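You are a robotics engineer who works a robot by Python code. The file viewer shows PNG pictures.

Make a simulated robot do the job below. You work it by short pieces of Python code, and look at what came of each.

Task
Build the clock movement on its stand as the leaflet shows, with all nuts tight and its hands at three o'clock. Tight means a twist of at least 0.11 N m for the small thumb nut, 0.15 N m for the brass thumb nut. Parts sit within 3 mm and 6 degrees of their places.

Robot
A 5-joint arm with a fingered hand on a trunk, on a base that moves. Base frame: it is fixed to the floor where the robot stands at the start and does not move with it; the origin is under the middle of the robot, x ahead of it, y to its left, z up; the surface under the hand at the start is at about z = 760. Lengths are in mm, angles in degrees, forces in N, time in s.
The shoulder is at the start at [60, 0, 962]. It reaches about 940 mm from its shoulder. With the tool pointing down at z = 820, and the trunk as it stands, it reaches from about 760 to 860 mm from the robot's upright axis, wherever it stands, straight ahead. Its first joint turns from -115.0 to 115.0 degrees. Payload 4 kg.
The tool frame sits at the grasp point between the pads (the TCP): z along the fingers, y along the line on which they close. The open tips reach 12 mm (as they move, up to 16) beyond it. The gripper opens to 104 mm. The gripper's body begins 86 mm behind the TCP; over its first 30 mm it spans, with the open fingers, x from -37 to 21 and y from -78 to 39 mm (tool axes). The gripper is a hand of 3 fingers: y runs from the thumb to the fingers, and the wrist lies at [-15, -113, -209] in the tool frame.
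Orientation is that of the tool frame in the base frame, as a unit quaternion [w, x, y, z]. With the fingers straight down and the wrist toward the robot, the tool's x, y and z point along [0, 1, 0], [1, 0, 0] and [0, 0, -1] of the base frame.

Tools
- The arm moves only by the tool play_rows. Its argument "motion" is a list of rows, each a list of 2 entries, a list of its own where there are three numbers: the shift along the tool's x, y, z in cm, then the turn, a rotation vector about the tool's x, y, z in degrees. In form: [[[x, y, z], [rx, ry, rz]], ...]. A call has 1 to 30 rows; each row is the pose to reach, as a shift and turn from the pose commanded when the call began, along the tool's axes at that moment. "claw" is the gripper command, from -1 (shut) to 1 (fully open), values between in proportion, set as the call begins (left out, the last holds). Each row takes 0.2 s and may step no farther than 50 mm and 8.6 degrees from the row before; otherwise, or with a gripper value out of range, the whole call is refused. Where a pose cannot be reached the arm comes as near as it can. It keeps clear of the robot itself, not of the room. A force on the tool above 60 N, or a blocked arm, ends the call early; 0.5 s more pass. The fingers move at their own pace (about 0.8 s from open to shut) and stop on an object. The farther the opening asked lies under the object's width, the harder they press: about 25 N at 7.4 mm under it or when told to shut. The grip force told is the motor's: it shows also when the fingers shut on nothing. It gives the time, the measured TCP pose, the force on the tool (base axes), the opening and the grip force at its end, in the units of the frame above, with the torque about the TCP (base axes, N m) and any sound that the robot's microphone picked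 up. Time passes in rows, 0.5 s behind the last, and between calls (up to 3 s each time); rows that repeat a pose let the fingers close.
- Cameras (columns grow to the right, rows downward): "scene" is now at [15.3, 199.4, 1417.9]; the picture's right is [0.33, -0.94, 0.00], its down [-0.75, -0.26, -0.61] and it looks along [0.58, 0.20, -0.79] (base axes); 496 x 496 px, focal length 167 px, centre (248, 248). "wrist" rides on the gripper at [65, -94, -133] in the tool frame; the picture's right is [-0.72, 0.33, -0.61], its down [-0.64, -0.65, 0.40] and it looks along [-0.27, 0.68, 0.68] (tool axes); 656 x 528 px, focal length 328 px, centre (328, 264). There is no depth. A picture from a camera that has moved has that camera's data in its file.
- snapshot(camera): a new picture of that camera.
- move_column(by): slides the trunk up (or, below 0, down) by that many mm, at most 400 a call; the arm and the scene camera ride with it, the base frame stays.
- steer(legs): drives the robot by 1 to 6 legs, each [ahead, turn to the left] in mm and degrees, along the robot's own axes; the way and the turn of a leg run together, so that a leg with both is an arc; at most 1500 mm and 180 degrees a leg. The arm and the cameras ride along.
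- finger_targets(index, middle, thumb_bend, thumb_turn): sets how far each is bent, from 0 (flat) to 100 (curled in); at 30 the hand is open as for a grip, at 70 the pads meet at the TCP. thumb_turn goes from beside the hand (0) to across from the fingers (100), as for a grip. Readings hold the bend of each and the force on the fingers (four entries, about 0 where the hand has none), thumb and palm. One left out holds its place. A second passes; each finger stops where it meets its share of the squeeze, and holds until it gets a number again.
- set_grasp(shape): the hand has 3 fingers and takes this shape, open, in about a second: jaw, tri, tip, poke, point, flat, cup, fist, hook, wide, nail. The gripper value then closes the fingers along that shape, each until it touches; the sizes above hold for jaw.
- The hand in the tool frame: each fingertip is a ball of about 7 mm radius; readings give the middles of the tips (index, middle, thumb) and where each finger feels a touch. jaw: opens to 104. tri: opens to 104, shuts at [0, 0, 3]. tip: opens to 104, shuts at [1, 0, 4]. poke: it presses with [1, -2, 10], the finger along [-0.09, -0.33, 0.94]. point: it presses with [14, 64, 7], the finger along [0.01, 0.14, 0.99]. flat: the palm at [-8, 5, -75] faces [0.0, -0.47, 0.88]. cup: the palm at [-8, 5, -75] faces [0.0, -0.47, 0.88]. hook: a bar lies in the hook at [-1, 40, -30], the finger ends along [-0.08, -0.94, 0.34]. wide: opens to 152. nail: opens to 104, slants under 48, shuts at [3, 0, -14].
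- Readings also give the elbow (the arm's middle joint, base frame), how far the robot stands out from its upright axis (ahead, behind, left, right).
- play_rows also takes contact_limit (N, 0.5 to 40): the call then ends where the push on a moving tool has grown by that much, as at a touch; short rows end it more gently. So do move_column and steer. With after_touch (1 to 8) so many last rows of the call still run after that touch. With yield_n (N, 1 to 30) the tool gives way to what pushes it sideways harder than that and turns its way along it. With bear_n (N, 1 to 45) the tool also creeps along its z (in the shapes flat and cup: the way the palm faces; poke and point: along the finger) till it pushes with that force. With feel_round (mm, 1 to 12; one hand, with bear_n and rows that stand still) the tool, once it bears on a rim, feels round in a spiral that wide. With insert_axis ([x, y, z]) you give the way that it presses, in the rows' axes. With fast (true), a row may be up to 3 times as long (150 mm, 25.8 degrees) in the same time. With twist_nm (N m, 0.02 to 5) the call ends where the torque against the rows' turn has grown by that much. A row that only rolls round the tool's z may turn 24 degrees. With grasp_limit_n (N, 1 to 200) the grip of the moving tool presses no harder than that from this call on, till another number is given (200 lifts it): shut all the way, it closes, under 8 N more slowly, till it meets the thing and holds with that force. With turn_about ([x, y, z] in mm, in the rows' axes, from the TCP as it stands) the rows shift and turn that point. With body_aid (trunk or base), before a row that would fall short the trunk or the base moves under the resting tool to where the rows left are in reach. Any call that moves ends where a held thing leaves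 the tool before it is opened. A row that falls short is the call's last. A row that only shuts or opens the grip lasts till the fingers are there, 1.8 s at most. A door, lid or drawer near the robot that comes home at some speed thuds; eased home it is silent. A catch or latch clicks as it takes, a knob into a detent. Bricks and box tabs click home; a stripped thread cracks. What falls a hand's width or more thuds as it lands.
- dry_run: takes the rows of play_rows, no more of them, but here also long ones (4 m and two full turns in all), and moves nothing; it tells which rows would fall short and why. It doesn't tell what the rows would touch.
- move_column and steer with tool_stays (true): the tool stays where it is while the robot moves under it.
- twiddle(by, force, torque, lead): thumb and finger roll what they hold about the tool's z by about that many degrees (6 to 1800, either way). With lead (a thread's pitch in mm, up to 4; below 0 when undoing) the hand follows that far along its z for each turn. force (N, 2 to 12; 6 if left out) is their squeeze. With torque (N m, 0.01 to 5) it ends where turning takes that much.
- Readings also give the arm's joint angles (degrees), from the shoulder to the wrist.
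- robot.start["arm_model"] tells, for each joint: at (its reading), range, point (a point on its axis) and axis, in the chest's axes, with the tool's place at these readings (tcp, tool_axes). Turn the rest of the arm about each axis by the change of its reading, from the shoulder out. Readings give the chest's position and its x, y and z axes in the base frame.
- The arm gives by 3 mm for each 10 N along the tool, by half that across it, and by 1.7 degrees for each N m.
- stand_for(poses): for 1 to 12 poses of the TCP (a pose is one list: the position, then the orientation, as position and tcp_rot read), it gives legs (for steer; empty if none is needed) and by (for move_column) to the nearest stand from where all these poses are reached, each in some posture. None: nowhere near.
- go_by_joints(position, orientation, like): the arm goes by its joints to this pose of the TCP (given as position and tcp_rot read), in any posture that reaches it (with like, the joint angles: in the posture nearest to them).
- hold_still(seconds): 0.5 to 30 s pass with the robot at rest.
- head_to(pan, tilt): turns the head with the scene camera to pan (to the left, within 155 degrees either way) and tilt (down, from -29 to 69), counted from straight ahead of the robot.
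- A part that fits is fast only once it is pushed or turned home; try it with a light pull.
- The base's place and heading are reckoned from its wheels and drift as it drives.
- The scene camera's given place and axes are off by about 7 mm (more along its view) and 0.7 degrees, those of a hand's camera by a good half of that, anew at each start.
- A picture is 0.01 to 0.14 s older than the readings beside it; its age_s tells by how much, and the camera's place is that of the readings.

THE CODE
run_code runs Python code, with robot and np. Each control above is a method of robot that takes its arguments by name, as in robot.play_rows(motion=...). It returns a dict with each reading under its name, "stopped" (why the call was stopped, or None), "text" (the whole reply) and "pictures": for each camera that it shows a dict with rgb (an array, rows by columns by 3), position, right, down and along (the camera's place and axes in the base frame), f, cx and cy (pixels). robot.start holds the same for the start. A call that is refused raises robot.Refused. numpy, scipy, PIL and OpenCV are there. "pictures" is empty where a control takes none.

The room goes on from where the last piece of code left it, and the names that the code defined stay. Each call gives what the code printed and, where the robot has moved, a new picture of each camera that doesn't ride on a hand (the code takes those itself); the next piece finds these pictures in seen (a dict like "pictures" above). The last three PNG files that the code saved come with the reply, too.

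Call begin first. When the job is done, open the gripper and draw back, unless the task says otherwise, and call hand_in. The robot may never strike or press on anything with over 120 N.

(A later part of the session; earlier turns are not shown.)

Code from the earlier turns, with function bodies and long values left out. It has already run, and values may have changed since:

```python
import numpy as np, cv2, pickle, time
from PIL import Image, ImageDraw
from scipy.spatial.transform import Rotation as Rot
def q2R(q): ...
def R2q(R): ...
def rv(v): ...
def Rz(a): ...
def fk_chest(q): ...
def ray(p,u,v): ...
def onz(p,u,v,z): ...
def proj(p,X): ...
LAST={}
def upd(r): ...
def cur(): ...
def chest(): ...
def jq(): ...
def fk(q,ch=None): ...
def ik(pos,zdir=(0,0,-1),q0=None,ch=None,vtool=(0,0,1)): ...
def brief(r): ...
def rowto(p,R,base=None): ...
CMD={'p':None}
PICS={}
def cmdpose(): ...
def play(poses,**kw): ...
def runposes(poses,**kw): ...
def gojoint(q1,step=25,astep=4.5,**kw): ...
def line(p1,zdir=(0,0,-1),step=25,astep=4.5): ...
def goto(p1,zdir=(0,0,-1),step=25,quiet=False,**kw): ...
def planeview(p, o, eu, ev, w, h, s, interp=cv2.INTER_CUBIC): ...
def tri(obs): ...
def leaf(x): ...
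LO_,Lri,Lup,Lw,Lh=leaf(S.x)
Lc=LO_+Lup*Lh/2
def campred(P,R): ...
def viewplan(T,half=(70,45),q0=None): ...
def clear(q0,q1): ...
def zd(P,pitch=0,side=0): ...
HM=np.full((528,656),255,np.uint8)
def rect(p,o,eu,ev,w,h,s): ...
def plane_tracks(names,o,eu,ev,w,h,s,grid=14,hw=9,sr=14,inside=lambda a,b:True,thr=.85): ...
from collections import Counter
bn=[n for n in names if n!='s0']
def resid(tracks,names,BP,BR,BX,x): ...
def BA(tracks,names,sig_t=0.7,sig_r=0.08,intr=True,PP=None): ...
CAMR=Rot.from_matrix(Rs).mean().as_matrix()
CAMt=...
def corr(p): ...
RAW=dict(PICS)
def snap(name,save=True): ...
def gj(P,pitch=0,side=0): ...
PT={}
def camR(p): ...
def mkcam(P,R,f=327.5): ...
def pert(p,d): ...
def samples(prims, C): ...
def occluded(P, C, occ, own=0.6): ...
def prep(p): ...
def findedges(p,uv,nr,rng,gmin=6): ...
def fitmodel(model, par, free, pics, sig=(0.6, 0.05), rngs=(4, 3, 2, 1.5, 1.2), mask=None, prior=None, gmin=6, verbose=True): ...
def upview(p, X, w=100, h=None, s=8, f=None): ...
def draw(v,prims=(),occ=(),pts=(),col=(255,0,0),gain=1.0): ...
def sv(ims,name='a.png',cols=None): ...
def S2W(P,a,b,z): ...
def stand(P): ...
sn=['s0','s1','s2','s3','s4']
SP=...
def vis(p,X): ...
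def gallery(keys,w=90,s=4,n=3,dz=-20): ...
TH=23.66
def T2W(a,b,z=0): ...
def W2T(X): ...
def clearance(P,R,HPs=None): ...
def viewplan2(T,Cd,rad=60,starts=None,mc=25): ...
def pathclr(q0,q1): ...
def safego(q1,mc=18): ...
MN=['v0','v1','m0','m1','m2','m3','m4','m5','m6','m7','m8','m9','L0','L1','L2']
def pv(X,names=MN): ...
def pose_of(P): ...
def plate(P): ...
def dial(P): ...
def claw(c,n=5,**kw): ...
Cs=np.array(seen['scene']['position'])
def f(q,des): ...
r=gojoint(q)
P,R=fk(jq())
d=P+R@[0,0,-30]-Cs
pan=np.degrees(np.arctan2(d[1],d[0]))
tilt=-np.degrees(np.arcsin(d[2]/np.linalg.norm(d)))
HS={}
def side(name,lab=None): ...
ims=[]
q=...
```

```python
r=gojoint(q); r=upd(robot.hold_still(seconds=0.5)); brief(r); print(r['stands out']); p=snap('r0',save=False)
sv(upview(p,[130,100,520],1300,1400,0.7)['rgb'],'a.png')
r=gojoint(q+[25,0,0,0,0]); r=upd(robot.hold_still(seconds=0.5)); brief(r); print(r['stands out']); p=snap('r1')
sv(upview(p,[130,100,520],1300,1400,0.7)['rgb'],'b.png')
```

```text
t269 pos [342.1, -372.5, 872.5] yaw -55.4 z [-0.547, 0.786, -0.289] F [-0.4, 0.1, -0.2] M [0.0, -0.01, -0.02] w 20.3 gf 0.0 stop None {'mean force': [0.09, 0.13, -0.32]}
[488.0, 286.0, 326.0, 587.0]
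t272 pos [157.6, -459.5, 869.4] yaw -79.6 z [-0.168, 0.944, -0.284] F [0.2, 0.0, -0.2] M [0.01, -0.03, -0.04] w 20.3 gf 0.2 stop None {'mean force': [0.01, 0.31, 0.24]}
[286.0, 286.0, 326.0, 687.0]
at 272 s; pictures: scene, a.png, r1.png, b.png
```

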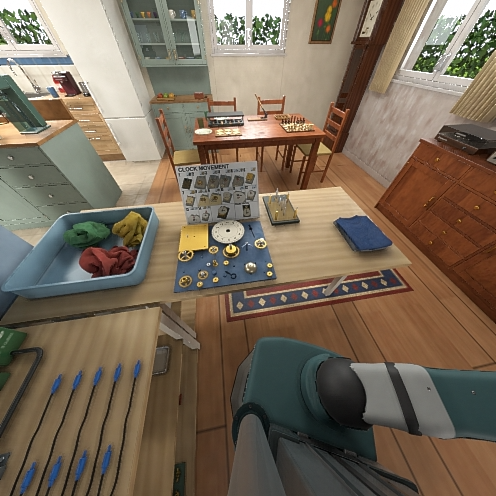

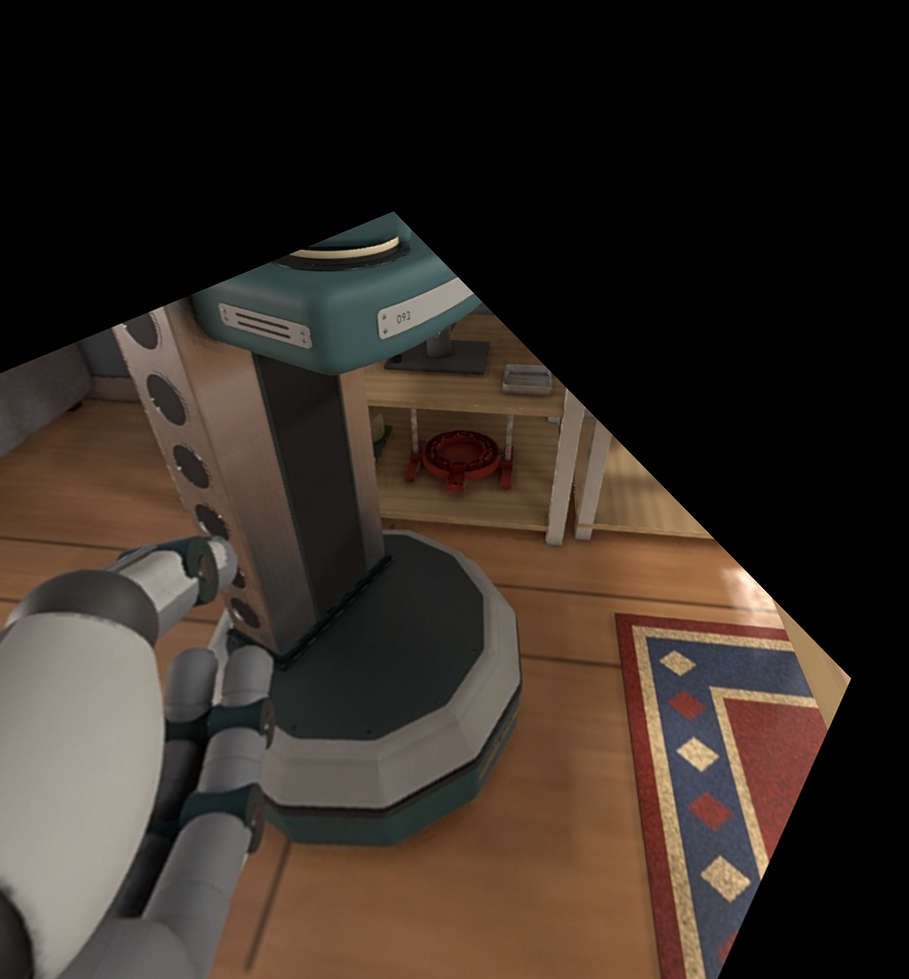

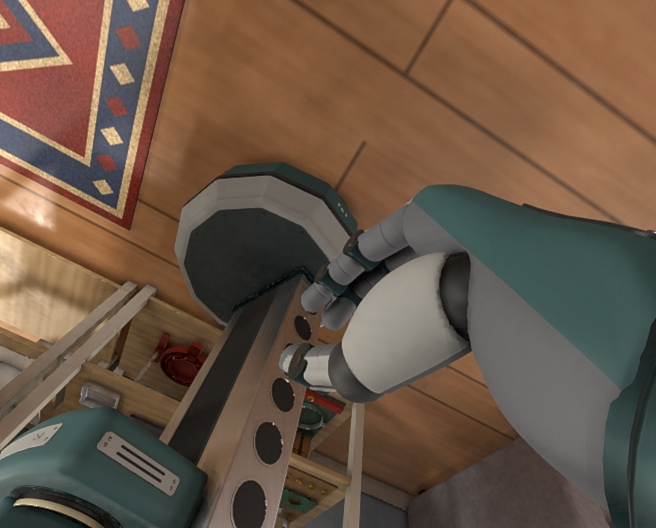

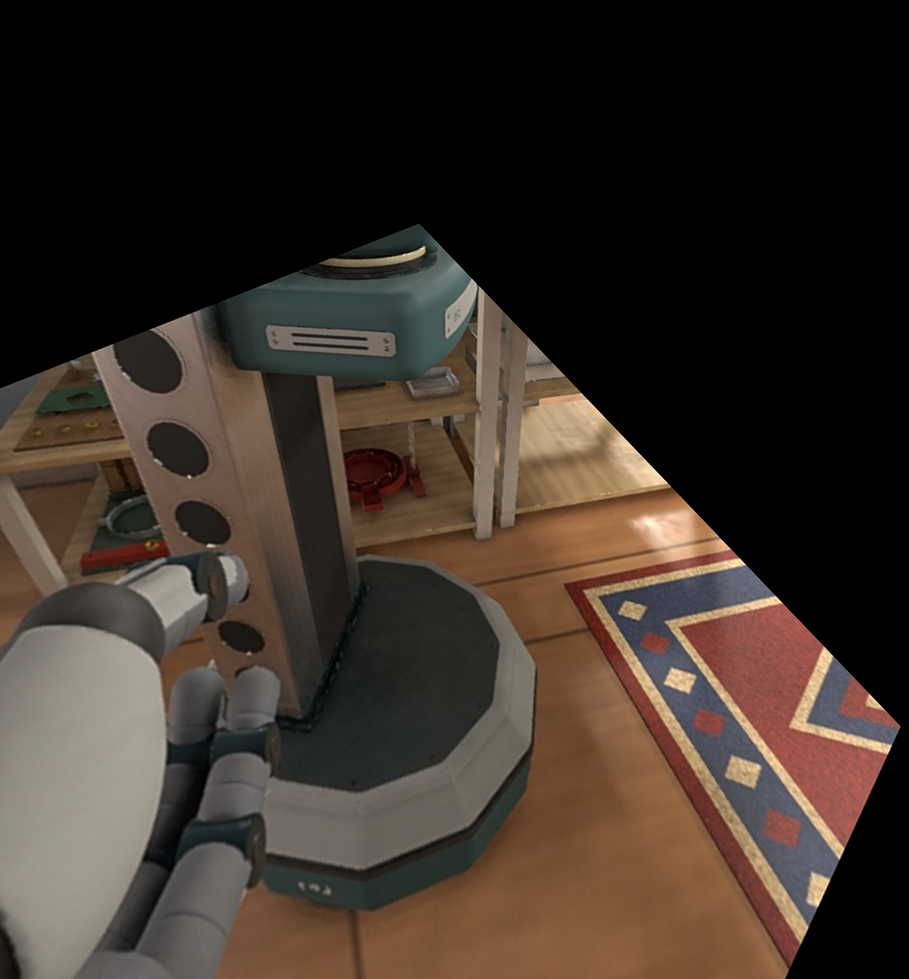

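```python
va=upview(PICS['r0'],[130,100,520],1300,1400,0.7); vb=upview(PICS['r1'],[130,100,520],1300,1400,0.7)
print('carriage corner',tri([(va,333,374),(vb,422,380)])); X,e=tri([(va,555,545),(vb,483,540)]); print('leg',W2T(X),e); X,e=tri([(va,616,613),(vb,565,584)]); print('rug',W2T(X),e)
r=gojoint(np.array([-10.,0,90,53,0])); brief(r)
def wheel(P):
    o,R=pose_of(P); W=lambda z:o+R@np.array([0,0,z],float)   # origin: top of hub
    pr=[('circ',W(0),P['r'],16,R),('circ',W(0),P['rb'],10,R)];oc=[(o[0],o[1],o[2]-P['L'],o[2],P['r'])]
    if P['h1']>4: pr.append(('cyl',W(-1),W(-P['h1']+1),P['r'],int(P['h1']/2.5)))
    if P.get('ri'): pr.append(('circ',W(-P['hw']),P['ri'],48,R))
    if P.get('rd'): pr.append(('circ',W(-P['h1']),P['rd'],40,R)); oc.append((o[0],o[1],o[2]-P['hw'],o[2]-P['h1'],P['rd']))
    if P.get('low'): pr.append(('cyl',W(-P['L']+1),W(-P['L']+P['low']),P['r'],int(P['low']/2.5)))
    return pr,oc
def mk(k,**kw): return dict(x=PT[k][0],y=PT[k][1],z=PT[k][2],r=6,rb=3.3,L=54,**kw)
WH=dict(barrel=mk('barrel',h1=30,hw=48,ri=32,rd=24),centre=mk('centre',h1=24,hw=24,ri=27.5),third=mk('third',h1=16,hw=16,ri=22),escape=mk('escape',h1=10,hw=10,ri=16,low=20),anchor=mk('anchor',h1=10,low=25),
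  minute=mk('minute',h1=7,hw=16,ri=17),cannon=mk('cannon',h1=26),hour=mk('hour',h1=5,hw=19,ri=21))
WH['hour'].update(r=9,rb=6.2,L=22);WH['minute'].update(L=19,rb=2.8);WH['cannon'].update(L=31)
ims=[]
for k,P in WH.items():
    ps=pv([P['x'],P['y'],P['z']],MN+['f2'])
    print(k,end=' '); fr=[a for a in P if a in('x','y','z','r','rb','ri','hw','rd') or (a=='h1' and k=='barrel')]
    WH[k],cs=fitmodel(wheel,P,fr,ps,sig=(0.25,0.03),mask=HM,rngs=(3,3,2,2,1.5,1.2))
    ims.append(draw(upview(cs[min(3,len(cs)-1)],[P['x'],P['y'],P['z']-20],90,90,3.5),*wheel(WH[k])))
sv(ims,'a.png',4)
```

```text
carriage corner (array([ 135.66, -108.79,  787.11]), [[0.0, 0.8], [-0.1, -0.8]])
leg [364.92 527.88 -29.35] [[-0.0, 0.8], [-0.2, -0.7]]
rug [499.56 287.81   2.09] [[0.0, 0.7], [-0.2, -0.6]]
t280 pos [558.6, 99.3, 1128.8] yaw 9.8 z [0.002, -0.001, -1.0] F [0.1, 0.5, -0.8] M [-0.03, 0.03, 0.02] w 20.3 gf 0.1 stop None {"joints allow a turn about the tool's z of": [0.0, 0.0]}
barrel n 875 med 0.15 x=481.24(0.16) y=409.86(0.12) z=821.56(0.31) r=5.76(0.03) rb=3.23(0.05) h1=31.02(0.14) hw=48.27(0.16) ri=33.56(0.05) rd=24.12(0.04)
centre n 337 med 0.18 x=387.52(0.18) y=597.93(0.26) z=820.51(0.31) r=5.89(0.05) rb=3.68(0.08) hw=24.09(0.14) ri=27.71(0.05)
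third n 571 med 0.11 x=539.82(0.17) y=277.37(0.14) z=821.22(0.37) r=5.84(0.03) rb=3.25(0.05) hw=16.99(0.12) ri=21.79(0.04)
escape n 648 med 0.14 x=439.84(0.14) y=478.99(0.13) z=821.28(0.23) r=5.86(0.03) rb=3.13(0.05) hw=10.11(0.10) ri=14.79(0.03)
anchor n 440 med 0.16 x=512.80(0.14) y=338.64(0.11) z=821.24(0.33) r=5.85(0.02) rb=3.25(0.04)
minute n 327 med 0.14 x=324.39(0.15) y=488.09(0.17) z=785.08(0.29) r=5.96(0.05) rb=2.67(0.06) hw=14.71(0.14) ri=15.68(0.04)
cannon n 272 med 0.18 x=389.59(0.15) y=456.27(0.13) z=798.01(0.25) r=6.20(0.03) rb=3.67(0.06)
hour n 267 med 0.11 x=275.77(0.17) y=546.97(0.25) z=790.47(0.39) r=9.14(0.07) rb=6.30(0.09) hw=20.36(0.18) ri=20.72(0.05)
at 280 s; pictures: scene, a.png
```

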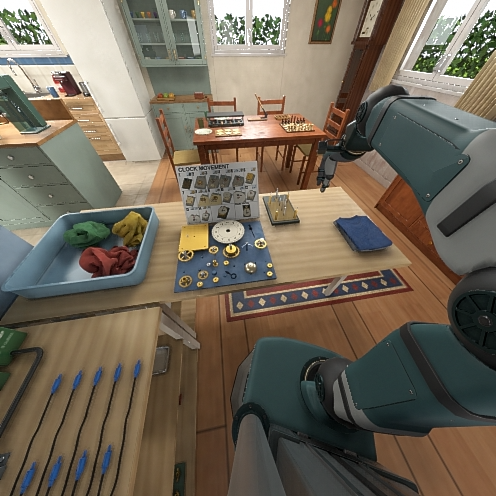

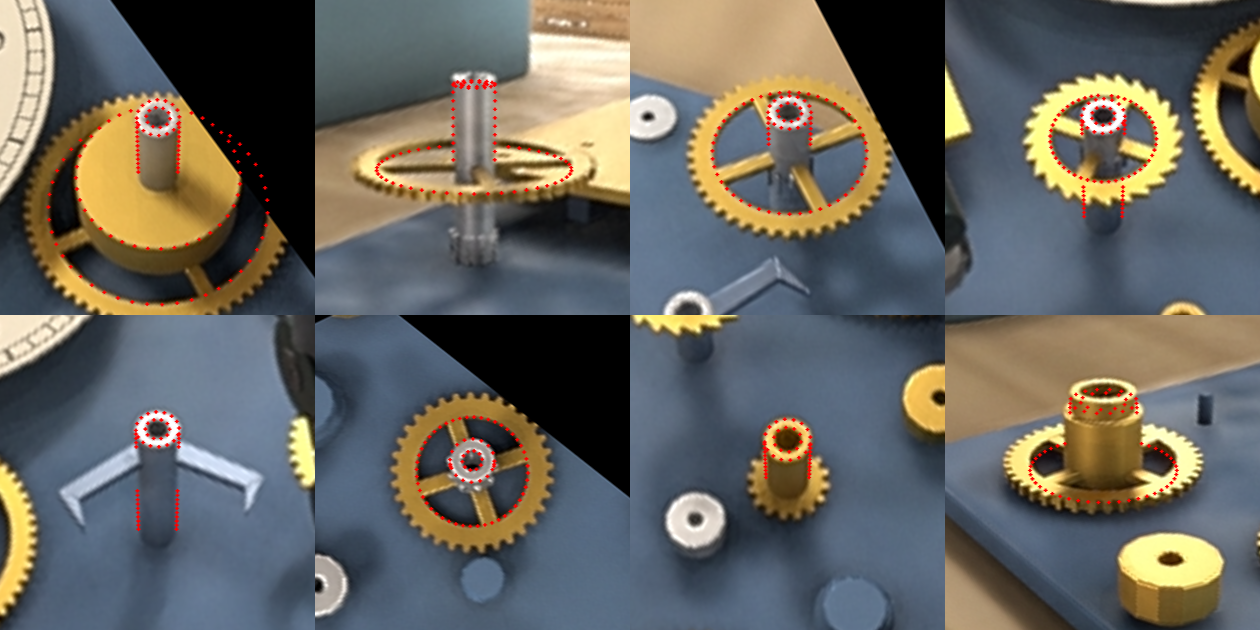

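```python
bn2=bn+['f0','f1','f2','f3','s3','h30']
TR=plane_tracks(bn2,Lc,Lri,-Lup,460,340,2,inside=lambda a,b:abs(a)<195 and abs(b)<135,thr=.8)
TD=plane_tracks(bn2,(592,463.2,792.7),(1,0,0),(0,-1,0),220,220,2,grid=10,hw=8,sr=8,inside=lambda a,b:35<np.hypot(a,b)<74,thr=.8)
print(Counter(n for X,t in TR+TD for n,_,_ in t))
x,(BP,BR,Bd,BX)=BA(TR+TD,bn2,intr=False,PP=RAW,sig_t=0.65,sig_r=0.06)
for n,d in zip(bn2,Bd): print(n,d)
```

```text
Counter({'h30': 404, 'v0': 366, 'v1': 274, 'm0': 270, 'L1': 243, 'L0': 235, 'm7': 234, 'm1': 230, 'm8': 224, 'f1': 196, 'm6': 192, 'f2': 183, 'L2': 165, 'm9': 149, 'f0': 143, 'm2': 129, 'm5': 101, 'm4': 83, 's3': 73, 'f3': 48, 'm3': 44})
median 0.049320211394190634 cal [ 2.05 -0.08 -0.04  0.06  0.32  0.02 -0.    0.    0.    0.  ] sd [0.27 0.26 0.35 0.02 0.02 0.03 0.   0.   0.   0.  ]
v0 [-1.17  0.29 -0.89 -0.15  0.02  0.  ]
v1 [ 0.47 -0.57  0.14  0.18 -0.13 -0.09]
L0 [-0.7   0.09  0.79  0.02  0.02 -0.03]
L1 [ 0.36  0.69  0.01 -0.03  0.    0.1 ]
L2 [ 0.37 -0.31  0.17  0.    0.   -0.02]
m0 [ 0.64 -0.9   0.03 -0.05  0.01 -0.02]
m1 [-0.88 -0.01  0.12  0.02  0.07 -0.03]
m2 [-0.09  0.25  0.44 -0.02 -0.01  0.02]
m3 [-0.06  0.44 -0.7   0.01  0.04  0.07]
m4 [ 0.35  1.47 -0.74  0.    0.01 -0.01]
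m5 [ 0.43 -0.84 -0.27 -0.03  0.03  0.05]
m6 [-0.91  0.39  0.42  0.03 -0.01  0.02]
m7 [ 0.55 -0.74  0.09  0.02  0.11  0.06]
m8 [-0.1   1.12 -0.34 -0.07 -0.01 -0.08]
m9 [-0.22  0.12 -0.03  0.05  0.03 -0.03]
f0 [ 0.47 -1.11  0.33 -0.08  0.08  0.02]
f1 [-0.54 -0.13  0.56  0.01 -0.05  0.05]
f2 [ 0.1  -0.1  -0.74  0.05 -0.02  0.02]
f3 [ 0.1  -0.72 -0.01  0.07  0.05 -0.08]
s3 [-0.12  0.43  0.85 -0.   -0.08  0.01]
h30 [ 0.98  0.16 -0.23  0.03 -0.04  0.01]
at 280 s; pictures: none, as the robot has not moved
```

```python
XC=x[:6].copy()
for n in list(PICS): PICS[n]=corr(RAW[n])
for n,P,R in zip(bn2,BP,BR): PICS[n].update(mkcam(P,R))
CAMt2=CAMt+CAMR@XC[:3]; CAMR2=CAMR@rv(XC[3:6]); print(CAMt2)
ims=[]
for k,P in WH.items():
    ps=pv([P['x'],P['y'],P['z']],MN+['f0','f2','f3','h30'])
    P=dict(P,z={'minute':785.5,'cannon':798,'hour':791}.get(k,821.5))
    print(k,end=' '); fr=[a for a in P if a in('x','y','z','r','rb','ri','hw','rd') or (a=='h1' and k=='barrel')]
    WH[k],cs=fitmodel(wheel,P,fr,ps,sig=(0.25,0.03),mask=HM,rngs=(3,3,2,2,1.5,1.2))
    ims.append(draw(upview(PICS['f2'],[P['x'],P['y'],P['z']-20],90,90,3.5),*wheel(WH[k])))
sv(ims,'a.png',4)
SP,cs=fitmodel(stand,SP,[k for k in SP if k not in('dz','pa','pb','zc1')],[PICS[n] for n in sn+['f0']],mask=HM,verbose=2,rngs=(3,2,1.5,1.2))
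sv(draw(upview(cs[-1],S2W(SP,0,0,830),230,190,5),*stand(SP)),'b.png')
```

```text
[  63.63  -93.72 -133.01]
barrel n 895 med 0.15 x=481.11(0.16) y=410.39(0.13) z=821.84(0.34) r=5.77(0.03) rb=3.21(0.05) h1=31.17(0.15) hw=48.31(0.16) ri=33.60(0.05) rd=24.17(0.04)
centre n 426 med 0.16 x=387.47(0.16) y=598.47(0.22) z=821.75(0.23) r=5.83(0.03) rb=3.71(0.06) hw=24.05(0.08) ri=27.68(0.05)
third n 655 med 0.12 x=539.44(0.16) y=277.63(0.12) z=821.53(0.35) r=5.84(0.03) rb=3.24(0.05) hw=17.04(0.11) ri=21.79(0.04)
escape n 760 med 0.13 x=439.81(0.13) y=479.64(0.13) z=821.59(0.22) r=5.87(0.03) rb=3.13(0.05) hw=9.99(0.08) ri=14.79(0.03)
anchor n 494 med 0.16 x=512.55(0.14) y=339.00(0.10) z=821.48(0.32) r=5.85(0.02) rb=3.24(0.04)
minute n 347 med 0.13 x=324.15(0.15) y=489.06(0.17) z=785.65(0.28) r=5.94(0.05) rb=2.68(0.05) hw=14.54(0.09) ri=15.70(0.03)
cannon n 276 med 0.16 x=389.52(0.15) y=457.00(0.13) z=798.08(0.25) r=6.22(0.03) rb=3.67(0.05)
hour n 267 med 0.12 x=275.77(0.17) y=547.98(0.25) z=791.29(0.36) r=9.22(0.07) rb=6.32(0.08) hw=20.85(0.17) ri=20.74(0.05)
n 2925 med 0.19 x=846.29(0.26) y=215.26(0.26) th=23.53(0.02) rp=5.84(0.02) zp=840.64(0.28) rs=2.62(0.03) zs=858.56(0.27) zb=784.61(0.27) za=837.85(0.31) ra=3.01(0.02) ba=-46.25(0.14) bb=0.11(0.05) ta=28.71(0.23) tb=-28.06(0.08) ea=46.10(0.25) eb=1.36(0.07) aa=78.01(0.34) ab=1.37(0.06) zan=838.36(0.40) la=126.22(0.40) rl=5.78(0.06) zl=834.65(0.45) zls=851.26(0.40) zc2=892.86(0.31) rc2=2.10(0.07) s0=-101.49(0.09) s1=166.11(0.23) sb=81.91(0.05) zst=777.71(0.30) qa=89.98(0.05) qb=69.73(0.04)
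[[ 0.74 -0.14  0.66  0.04 -0.03 -0.04]
 [ 0.14 -0.54  0.31 -0.01 -0.02  0.04]
 [-0.06  0.37 -0.74  0.04 -0.    0.03]
 [-0.35  0.16  0.05 -0.    0.01 -0.03]
 [-0.89 -0.02 -0.21  0.01  0.05 -0.01]
 [ 0.41  0.17 -0.08  0.02  0.02  0.01]]
at 280 s; pictures: a.png, b.png
```

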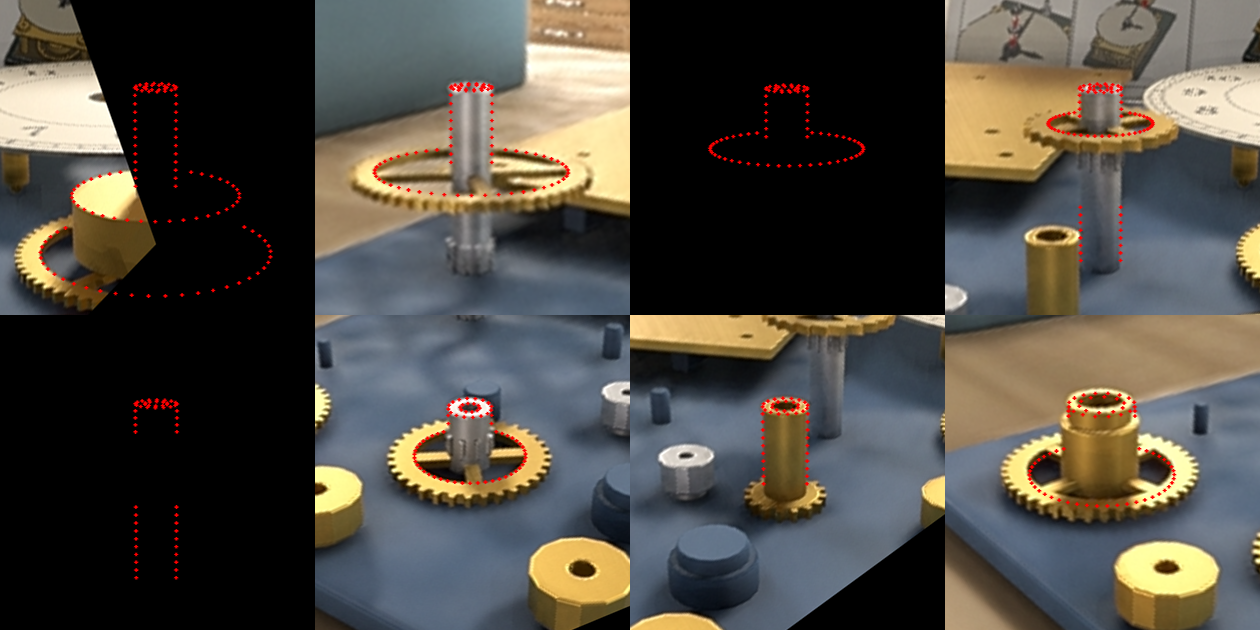

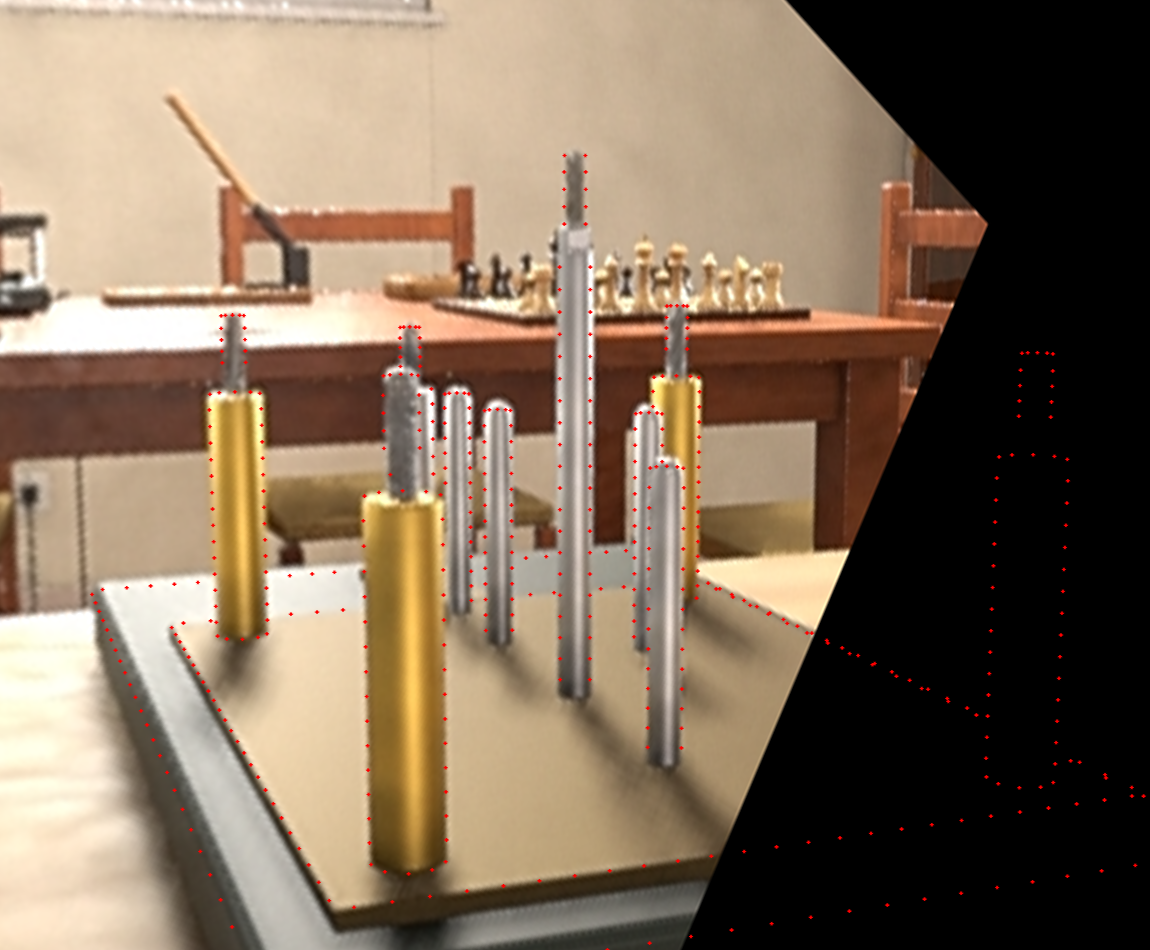

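```python
def base(): return np.array(LAST['robot x, y, heading'],float)
def steer(legs,**kw):
    r=upd(robot.steer(legs=[[float(a),float(b)] for a,b in legs],**kw)); CMD['p']=None; print('base',r['robot x, y, heading'],r['stopped']); return r
def column(by,**kw):
    r=upd(robot.move_column(by=float(by),**kw)); CMD['p']=None; print('chest',r['chest position'],r['stopped']); return r
def wrap(a): return (a+180)%360-180
column(130)
b=base(); tgt=T2W(170,75)[:2]; d=tgt-b[:2]; h=np.degrees(np.arctan2(d[1],d[0]))
r=steer([[0,wrap(h-b[2])],[np.linalg.norm(d),0],[0,wrap(TH-h)]]); print(r['text'])
upd(robot.head_to(pan=-10,tilt=55));
```

```text
chest [0.8, 0.6, 1091.8] None
base [126.2, 128.0, 21.4] None
clock: 287.3
position: [612.0, 424.7, 1258.4]
tcp_rot: [0.001, 0.493, 0.87, -0.001]
ft_force: [-0.1, -0.3, -0.2]
moment: [0.03, -0.02, 0.02]
grip_width: 20.3
grip_force: 0.1
shape: jaw
bend: [61.0, 62.0, 62.0, 100.0]
finger forces: [0.0, 0.0, 0.1, 0.0, 0.0, 0.0]
fingertips: [[6.7, 18.1, 3.7], [-11.0, 17.9, 3.7], [0.2, -19.1, 3.2]]
joint angles: [-9.7, 0.3, 0.0, 89.6, 0.0, 53.1, -0.1]
elbow: [220.3, 170.0, 1427.9]
trunk travel left (down, up): [-604.0, 386.0]
robot x, y, heading: [126.2, 128.0, 21.4]
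stands out: [616.0, 286.0, 326.0, 326.0]
chest position: [128.7, 129.5, 1092.1]
chest axes: [[0.9322, 0.3619, 0.0], [-0.3619, 0.9322, -0.0002], [-0.0001, 0.0002, 1.0]]
head pan, tilt: [15.0, 52.1]
at 289 s; pictures: scene
```

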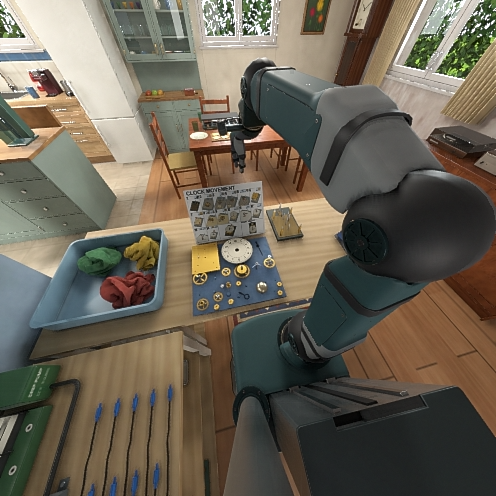

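```python
lib5=r'''
def upd(r):
    if 'position' in r:
        LASTRAW.clear(); LASTRAW.update({k:v for k,v in r.items() if k!='pictures'}); reframe()
    return r
def reframe():
    LAST.clear(); LAST.update(LASTRAW); r=LASTRAW; R=Rz(G['th']); t=G['t']
    LAST['position']=(R@np.array(r['position'])+t).round(2).tolist(); LAST['tcp_rot']=R2q(R@q2R(r['tcp_rot']))
    LAST['chest position']=(R@np.array(r['chest position'])+t).tolist(); LAST['chest axes']=(np.array(r['chest axes'])@R.T).tolist()
    b=r['robot x, y, heading']; LAST['robot x, y, heading']=[*(R@[b[0],b[1],0]+t)[:2],b[2]+G['th']]
def est():
    P,R=fk(jq()); P2,R2=cur()
    return 0.75*(P+[0,0,0.4])+0.25*P2, R
def cmdpose():
    return (CMD['p'],CMD['R']) if CMD['p'] is not None else est()
def handmask(tips,shape):
    m=np.full((528,656),255,np.uint8); c=mkcam(CAMt2,CAMR2)
    cv2.fillPoly(m,[np.array([(400,205),(428,178),(656,220),(656,528),(600,528),(470,362),(375,402),(328,365),(345,300),(385,265)])],0)
    def cap(A,B,r0,r1):
        for t in np.linspace(0,1,12):
            X=np.array(A)*(1-t)+np.array(B)*t; u=proj(c,X); cv2.circle(m,(int(u[0]),int(u[1])),int((r0*(1-t)+r1*t)*327.5/((X-CAMt2)@CAMR2[:,2])+3),0,-1)
    i,mi,t=[np.array(a,float) for a in tips]
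    if shape=='nail': ip=np.array([t[0],t[1]-24,-21]); mc=np.array([0,-40,-54.])
    else: ip=np.array([t[0],0.62*t[1]-19,t[2]-23]); mc=np.array([0,0.25*t[1]-32,-54.])
    cap(t,ip,8.5,10.5); cap(ip,mc,10.5,12)
    for f,x,dy in((i,12,0),(mi,-11,12)):
        pip=np.array([(f[0]+x)/2,0.4*max(f[1],5)+24+dy+(16 if shape=='nail' else 0),-42.]); cap(f,pip,8,10.5); cap(pip,[x,29+dy/2,-88],10.5,11)
    m[:3]=0;m[-3:]=0;m[:,:3]=0;m[:,-3:]=0
    return m
def snap(name='last',save=False,n=1):
    rs=[robot.snapshot(camera='wrist')['pictures']['wrist'] for i in range(n)]
    p=dict(rs[-1]); p['rgb']=np.mean([a['rgb'] for a in rs],0).round().astype(np.uint8); p['state']=dict(LAST); p['state'].pop('text',None)
    RAW[name]=p; q=corr(p); R=Rz(G['th']); Pc=R@q['position']+G['t']; Rc=R@camR(q)
    P,Rt=est(); Pm=0.4*Pc+0.6*(P+Rt@CAMt2); Rm=Rot.from_matrix([Rc,Rt@CAMR2]).mean().as_matrix()
    q.update(mkcam(Pm,Rm)); q['mask']=handmask(LAST['fingertips'],LAST['shape']); PICS[name]=q
    if save: Image.fromarray(p['rgb']).save(name+'.png')
    return q
def toolof(c):
    R=camR(c)@CAMR2.T; return np.array(c['position'])-R@CAMt2,R
def shiftG(dth,dt,about):
    # what was at X in the model frame is now at Rz(dth)(X-about)+about+dt
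    R=Rz(dth); about=np.array(about,float); G['t']=R@(G['t']-about)+about+dt; G['th']+=dth
    if CMD['p'] is not None: CMD['p']=R@(CMD['p']-about)+about+dt; CMD['R']=R@CMD['R']
    reframe()
def still(t=0.5):
    return upd(robot.hold_still(seconds=t))
def brief(r=None):
    P,R=est(); L=LAST
    print('t%.0f T'%L['clock'],W2T(P).round(1),'yaw %.1f'%(np.degrees(np.arctan2(R[1,1],R[0,1]))-TH),'z',W2T(R[:,2]).round(3).tolist(),'F',L.get('mean force',L['ft_force']),'M',L['moment'],'w',L['grip_width'],'gf',L['grip_force'],'stop',L['stopped'],{k:v for k,v in L.items() if k not in robot.start and k not in ('text','pictures','mean force') and not k.startswith('joints allow')})
def base(): return np.array(LAST['robot x, y, heading'],float)
'''
LASTRAW=dict(LAST); G=dict(th=0.,t=np.zeros(3))
open('lib5.py','w').write(lib5); exec(lib5)
upd(robot.set_grasp(shape='tri')); claw(-0.5)
goto(T2W(700,-120,1000)); goto(T2W(830,-190,940)); still(); p=snap('a1')
Q,cs=fitmodel(stand,SP,['x','y','th','dz'],[p],sig=None,rngs=(10,8,6,4,3,2,1.5))
im=draw(dict(p),*stand(Q),pts=[toolof(p)[0]+toolof(p)[1]@f for f in LAST['fingertips']]); im[p['mask']==0]=im[p['mask']==0]*0.7+[40,0,0]; sv(cv2.resize(im,None,fx=1.7,fy=1.7),'a.png')
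print({k:round(Q[k]-SP[k],2) for k in ('x','y','th','dz')})
```

```text
t296 T [ 698.3 -117.3  999. ] yaw -22.9 z [-0.003, 0.001, -1.0] F [-0.6, -0.2, -0.8] M [0.02, 0.01, 0.01] w 25.2 gf 0.0 stop None {}
t298 T [ 829.5 -189.6  940. ] yaw -24.3 z [-0.002, 0.001, -1.0] F [0.3, -0.7, 0.6] M [0.0, 0.0, 0.02] w 25.2 gf 0.1 stop None {}
n 265 med 0.35 x=845.04(0.05) y=215.80(0.04) th=23.12(0.03) dz=0.35(0.15)
{'x': np.float64(-1.25), 'y': np.float64(0.54), 'th': np.float64(-0.41), 'dz': np.float64(0.35)}
at 298 s; pictures: scene, a.png
```

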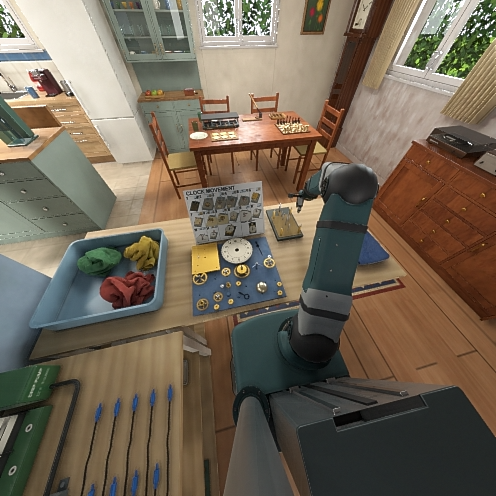

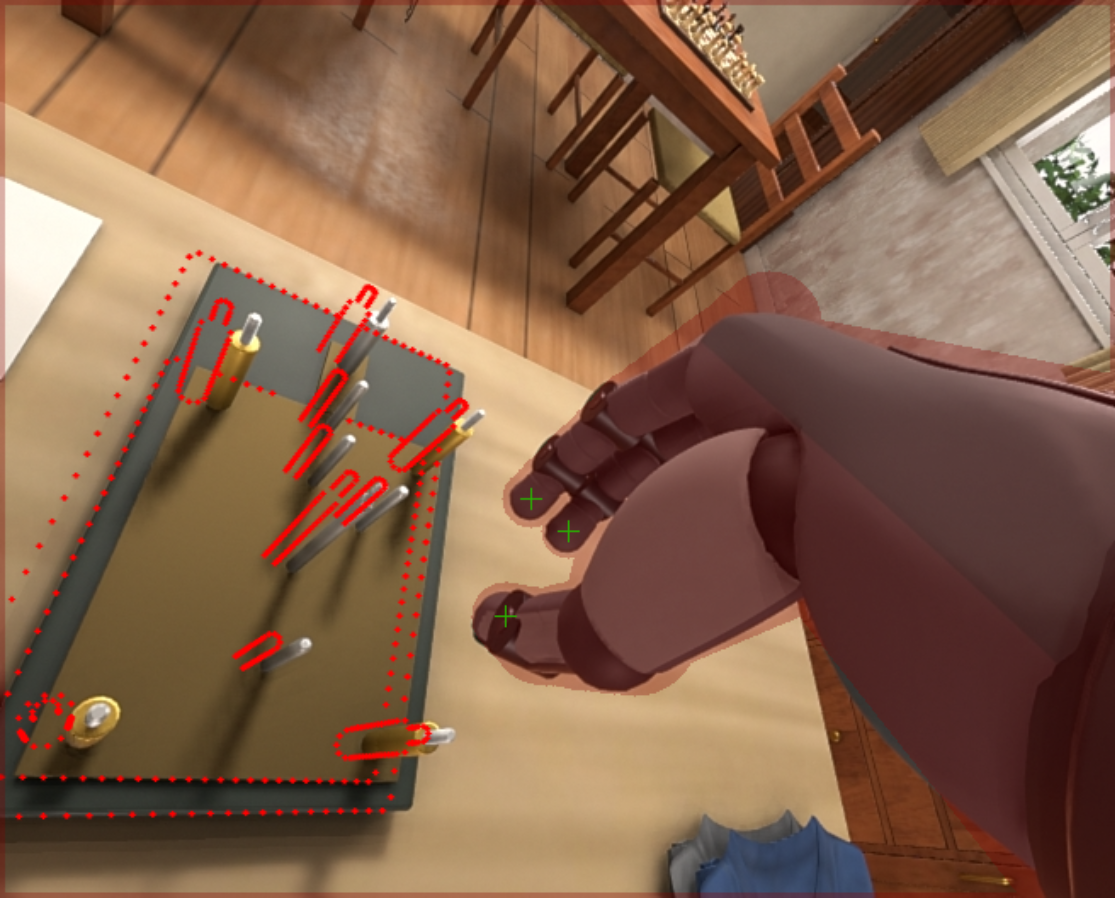

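```python
lib6=r'''
def coarse(model,par,p,rng=30,st=1.5,ths=(0,),sg=1.0):
    g=cv2.GaussianBlur(p['rgb'].astype(np.float32),(0,0),sg); gx=cv2.Sobel(g,-1,1,0)/8; gy=cv2.Sobel(g,-1,0,1)/8
    m=p.get('mask',HM)>0; best=(-1,)
    for th in ths:
        pp=dict(par); pp['th']=pp.get('th',0)+th
        pr,oc=model(pp); P,T,I=samples(pr,p['position']); k=~occluded(P,p['position'],oc)&((P-p['position'])@p['along']>30); P=P[k];T=T[k]
        t=proj(p,P+0.1*T)-proj(p,P); t/=np.linalg.norm(t,axis=1,keepdims=True)+1e-12
        d=np.arange(-rng,rng+.01,st); D=np.array([[a,b,0] for a in d for b in d])
        uv=proj(p,P[None]+D[:,None]); u=np.clip(uv[...,0].astype(int),0,655); v=np.clip(uv[...,1].astype(int),0,527)
        a=np.linalg.norm(gx[v,u]*-t[None,:,1:]+gy[v,u]*t[None,:,:1],axis=2); b=np.linalg.norm(gx[v,u]*t[None,:,:1]+gy[v,u]*t[None,:,1:],axis=2)
        sc=(np.sqrt(np.clip(a-b,0,30))*m[v,u]).sum(1); j=sc.argmax()
        if sc[j]>best[0]: best=(sc[j],D[j],th)
    pp=dict(par); pp['x']+=best[1][0]; pp['y']+=best[1][1]; pp['th']=pp.get('th',0)+best[2]
    return pp
def reloc(model,par,p,rng=30,ths=(-1.5,0,1.5),apply=True,free=('x','y','th')):
    Q=coarse(model,par,p,rng,ths=ths); Q,cs=fitmodel(model,Q,list(free),[p],sig=None,rngs=(4,3,2,1.5,1.2))
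    dt=np.array([par['x']-Q['x'],par['y']-Q['y'],0]); dth=par.get('th',0)-Q.get('th',0); print('shift',W2T(dt),'%.2f'%dth)
    if apply:
        ab=np.array([Q['x'],Q['y'],0]); shiftG(dth,dt,ab); R=Rz(dth); p.update(mkcam(R@(p['position']-ab)+ab+dt,R@camR(p)))
    return Q
'''
open('lib6.py','w').write(lib6); exec(lib6)
Q=reloc(stand,SP,p)
Q,cs=fitmodel(stand,SP,[],[p],verbose=2,rngs=(2,1.5,1.2))
sv(draw(upview(cs[0],S2W(SP,0,0,820),230,190,4),*stand(SP)),'a.png')
B=WH['barrel']; Xb=np.array([B['x'],B['y'],B['z']])
goto(T2W(700,0,960)); goto(Xb+[0,0,45]); still(); p=snap('a2')
Q=coarse(wheel,B,p,12,1); Q,cs=fitmodel(wheel,Q,['x','y','z'],[p],sig=None,rngs=(3,2,1.5,1.2)); print(W2T(pose_of(Q)[0]-Xb))
sv(draw(upview(p,Xb,140,120,7),*wheel(Q)),'b.png')
```

```text
n 554 med 0.23 x=849.75(0.03) y=205.17(0.02) th=23.04(0.02)
shift [ 0.88 10.63  0.  ] 0.50
n 556 med 0.18 
[[-0.02 -0.31 -0.46  0.07 -0.02  0.  ]]
t300 T [699.   -0.7 962.5] yaw -10.2 z [-0.0, -0.001, -1.0] F [0.2, 0.1, -0.2] M [0.0, 0.0, 0.0] w 25.2 gf 0.1 stop None {}
t303 T [604.4 182.4 865.7] yaw 14.7 z [0.001, -0.002, -1.0] F [-0.3, 0.3, -0.8] M [0.02, 0.04, 0.0] w 25.2 gf 0.1 stop None {}
n 114 med 0.13 x=480.60(0.16) y=409.94(0.05) z=822.27(0.32)
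[-0.65 -0.2   0.43]
at 303 s; pictures: scene, a.png, b.png
```

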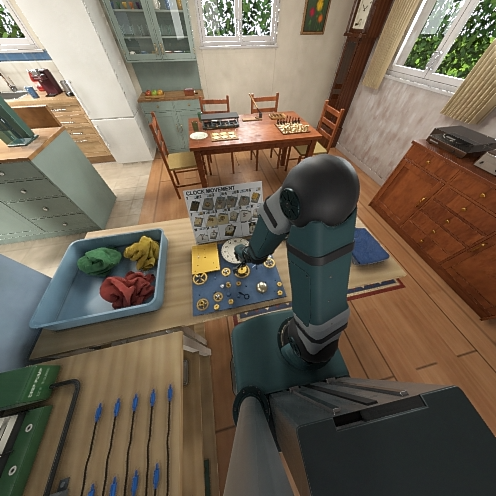

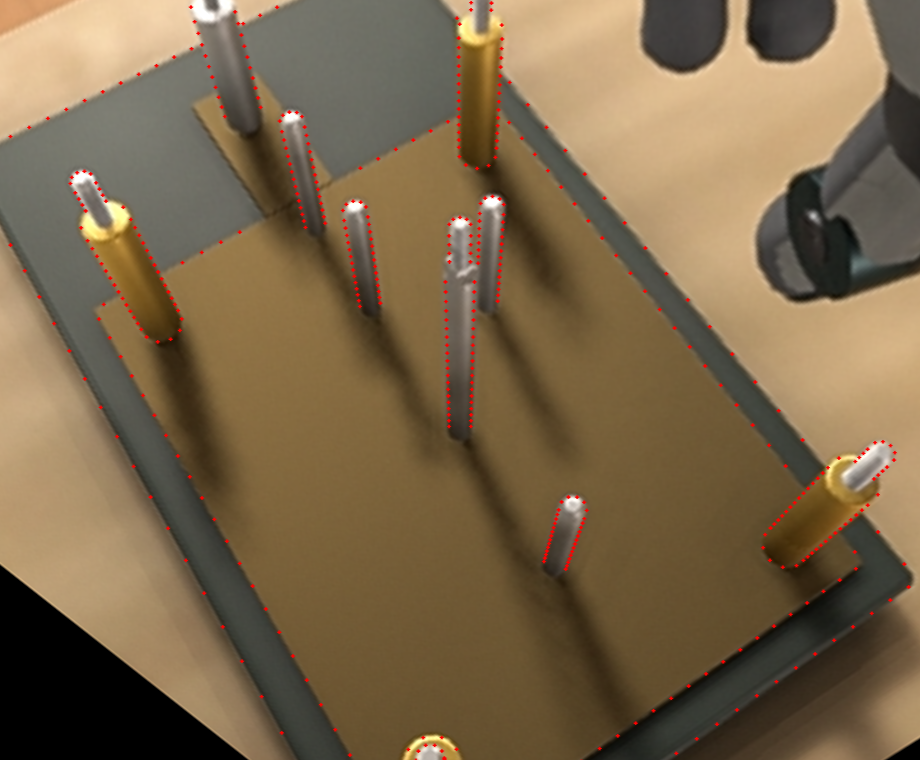

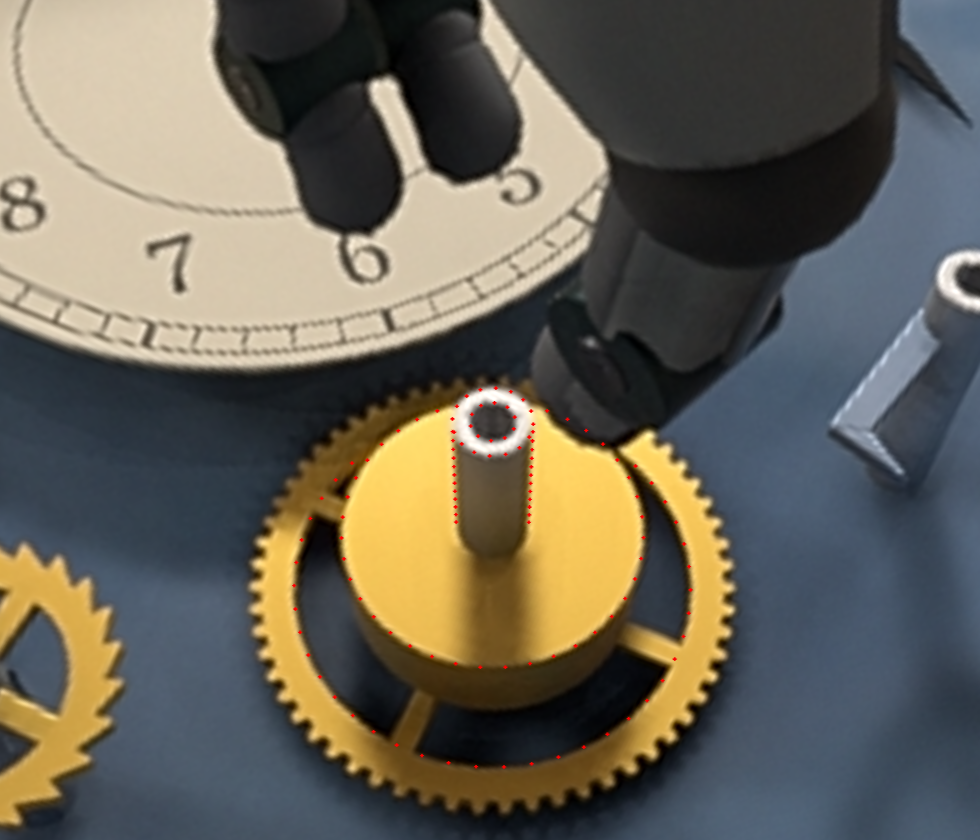

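```python
lib7=r'''
def goto(p1,zdir=(0,0,-1),step=25,quiet=False,**kw):
    r=runposes(line(p1,zdir,step),**kw)
    if not quiet: brief(r)
    return r
def nudge(d,zdir=None,step=5,**kw):
    p,R=cmdpose(); return goto(p+np.array(d,float),R[:,2] if zdir is None else zdir,step=step,quiet=True,**kw)
def intool(c,X):
    P,R=toolof(c); return R.T@(np.array(X,float)-P)
def wtxt(r):
    return [l for l in r['text'].split('\n') if not any(l.startswith(k) for k in ('position','tcp_rot','joint angles','elbow','joints allow','trunk','robot x','stands','chest','head pan','clock'))]
def cw(w,shape=None): return 2*w/{'wide':152}.get(shape or LAST['shape'],104)-1
def seepart(model,par,free=('x','y'),rng=0,name='last',rngs=(3,2,1.5,1.2),n=1,**kw):
    p=snap(name,n=n); Q=coarse(model,par,p,rng,1) if rng else par
    Q,cs=fitmodel(model,Q,list(free),[p],sig=None,rngs=rngs,**kw); return Q,p
def align(model,par,want,tol=0.5,it=4,key=None):
    # move in the plane until the part's origin lies at want (tool x,y)
    for i in range(it):
        still(); Q,p=seepart(model,par,verbose=False); t=intool(p,pose_of(Q)[0] if key is None else key(Q)); e=np.r_[t[:2]-want[:2],0]
        print(' part in tool',t,'med %.2f'%fitmodel.med)
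        if np.linalg.norm(e)<tol or i==it-1: break
        d=toolof(p)[1]@e; d[2]=0; nudge(d)
    return Q,p
'''
open('lib7.py','w').write(lib7); exec(lib7)
goto(Xb+[0,0,15],step=10)
Q,p=align(wheel,B,np.array([-0.3,1.5]))
nudge([0,0,-19],contact_limit=3); brief()
Q,p=align(wheel,B,np.array([-0.3,1.5]))
r=still(3); F0=np.array(r['mean force']); print(F0)
sv(draw(upview(p,Xb,110,110,7),*wheel(Q)),'b.png')
```

```text
t304 T [606.3 182.8 836.3] yaw 14.6 z [0.002, -0.001, -1.0] F [-0.8, 0.1, 0.1] M [-0.01, -0.01, 0.0] w 25.2 gf 0.0 stop None {}
 part in tool [-0.13  0.11 13.91] med 0.23
 part in tool [-0.51  0.78 13.48] med 0.19
 part in tool [-0.1   2.17 14.53] med 0.18
 part in tool [-0.16  2.12 14.54] med 0.19
t309 T [605.3 182.9 818.3] yaw 14.7 z [0.0, -0.001, -1.0] F [0.5, -0.9, -0.5] M [0.0, 0.04, 0.0] w 25.2 gf 0.0 stop None {}
 part in tool [-0.4   0.44 -3.9 ] med 0.23
 part in tool [-0.23  2.11 -3.2 ] med 0.31
 part in tool [-0.57  2.61 -3.78] med 0.22
 part in tool [ 0.14  0.9  -4.63] med 0.15
[-0.12 -0.01  0.12]
at 315 s; pictures: scene, b.png
```

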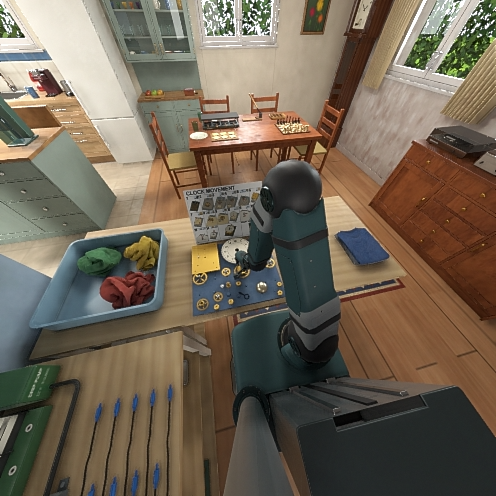

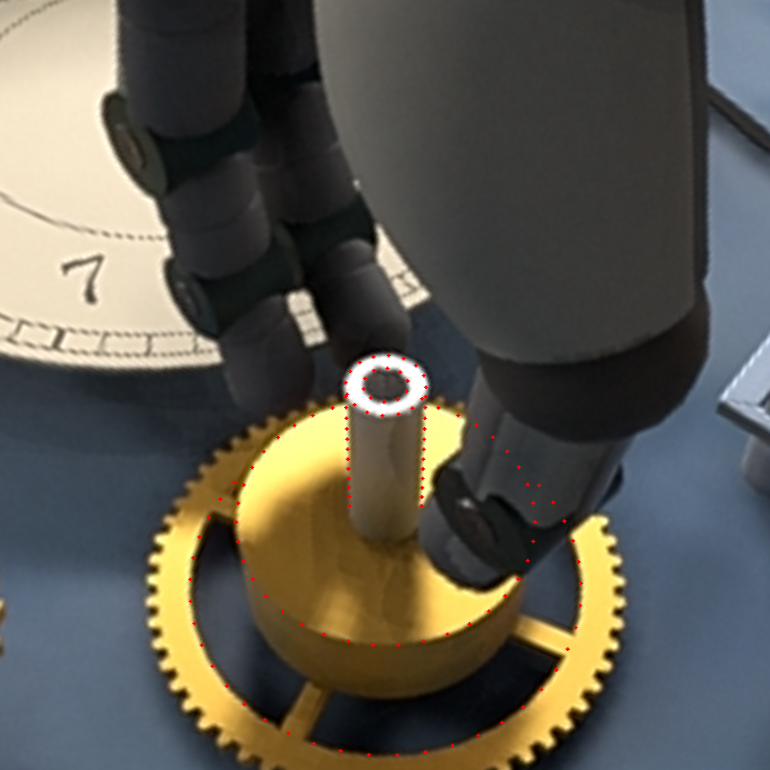

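```python
r=claw(-1,8,grasp_limit_n=12); print(wtxt(r))
nudge([0,0,16],step=4); r=still(3); print(wtxt(r)); print(np.array(r['mean force'])-F0)
Q=dict(B,z=B['z']+16,rx=0,ry=0)
Q,p=seepart(wheel,Q,free=('x','y','z','rx','ry'),rng=4,n=2); print(intool(p,pose_of(Q)[0]),toolof(p)[1].T@pose_of(Q)[1][:,2])
sv(draw(upview(p,Xb,110,110,7),*wheel(Q)),'b.png')
```

```text
['ft_force: [0.2, 0.6, 0.5]', 'mean force: [-0.08, 0.11, 0.08]', 'moment: [0.02, -0.01, 0.01]', 'grip_width: 2.0', 'grip_force: 11.6', 'shape: tri', 'bend: [69.0, 70.0, 69.0, 100.0]', 'finger forces: [6.4, 5.8, 0.0, 0.0, 9.8, 0.0]', 'fingertips: [[8.8, 6.4, 4.5], [-9.7, 6.9, 4.0], [-0.7, -8.6, 1.8]]', 'touch: [[6.3, 3.5, 4.5], [-5.3, 5.0, 4.6], [0.8, -3.7, 3.2]]']
['ft_force: [0.2, 0.0, -1.6]', 'mean force: [-0.01, -0.07, -1.3]', 'moment: [0.01, 0.04, 0.0]', 'grip_width: 0.9', 'grip_force: 12.1', 'shape: tri', 'bend: [69.0, 70.0, 69.0, 100.0]', 'finger forces: [7.7, 6.4, 0.0, 0.1, 10.5, 0.1]', 'fingertips: [[9.6, 5.7, 4.2], [-9.7, 6.9, 4.0], [0.6, -8.4, 2.9]]', 'touch: [[6.0, 3.6, 3.8], [-3.7, 5.2, 4.2], [1.7, -4.3, 2.7]]']
[ 0.11 -0.06 -1.42]
n 52 med 0.12 x=481.61(0.31) y=411.67(0.18) z=837.93(0.42) rx=-2.49(0.25) ry=3.75(0.40)
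[ 0.54  2.57 -5.04] [-0.01  0.08 -1.  ]
at 322 s; pictures: scene, b.png
```

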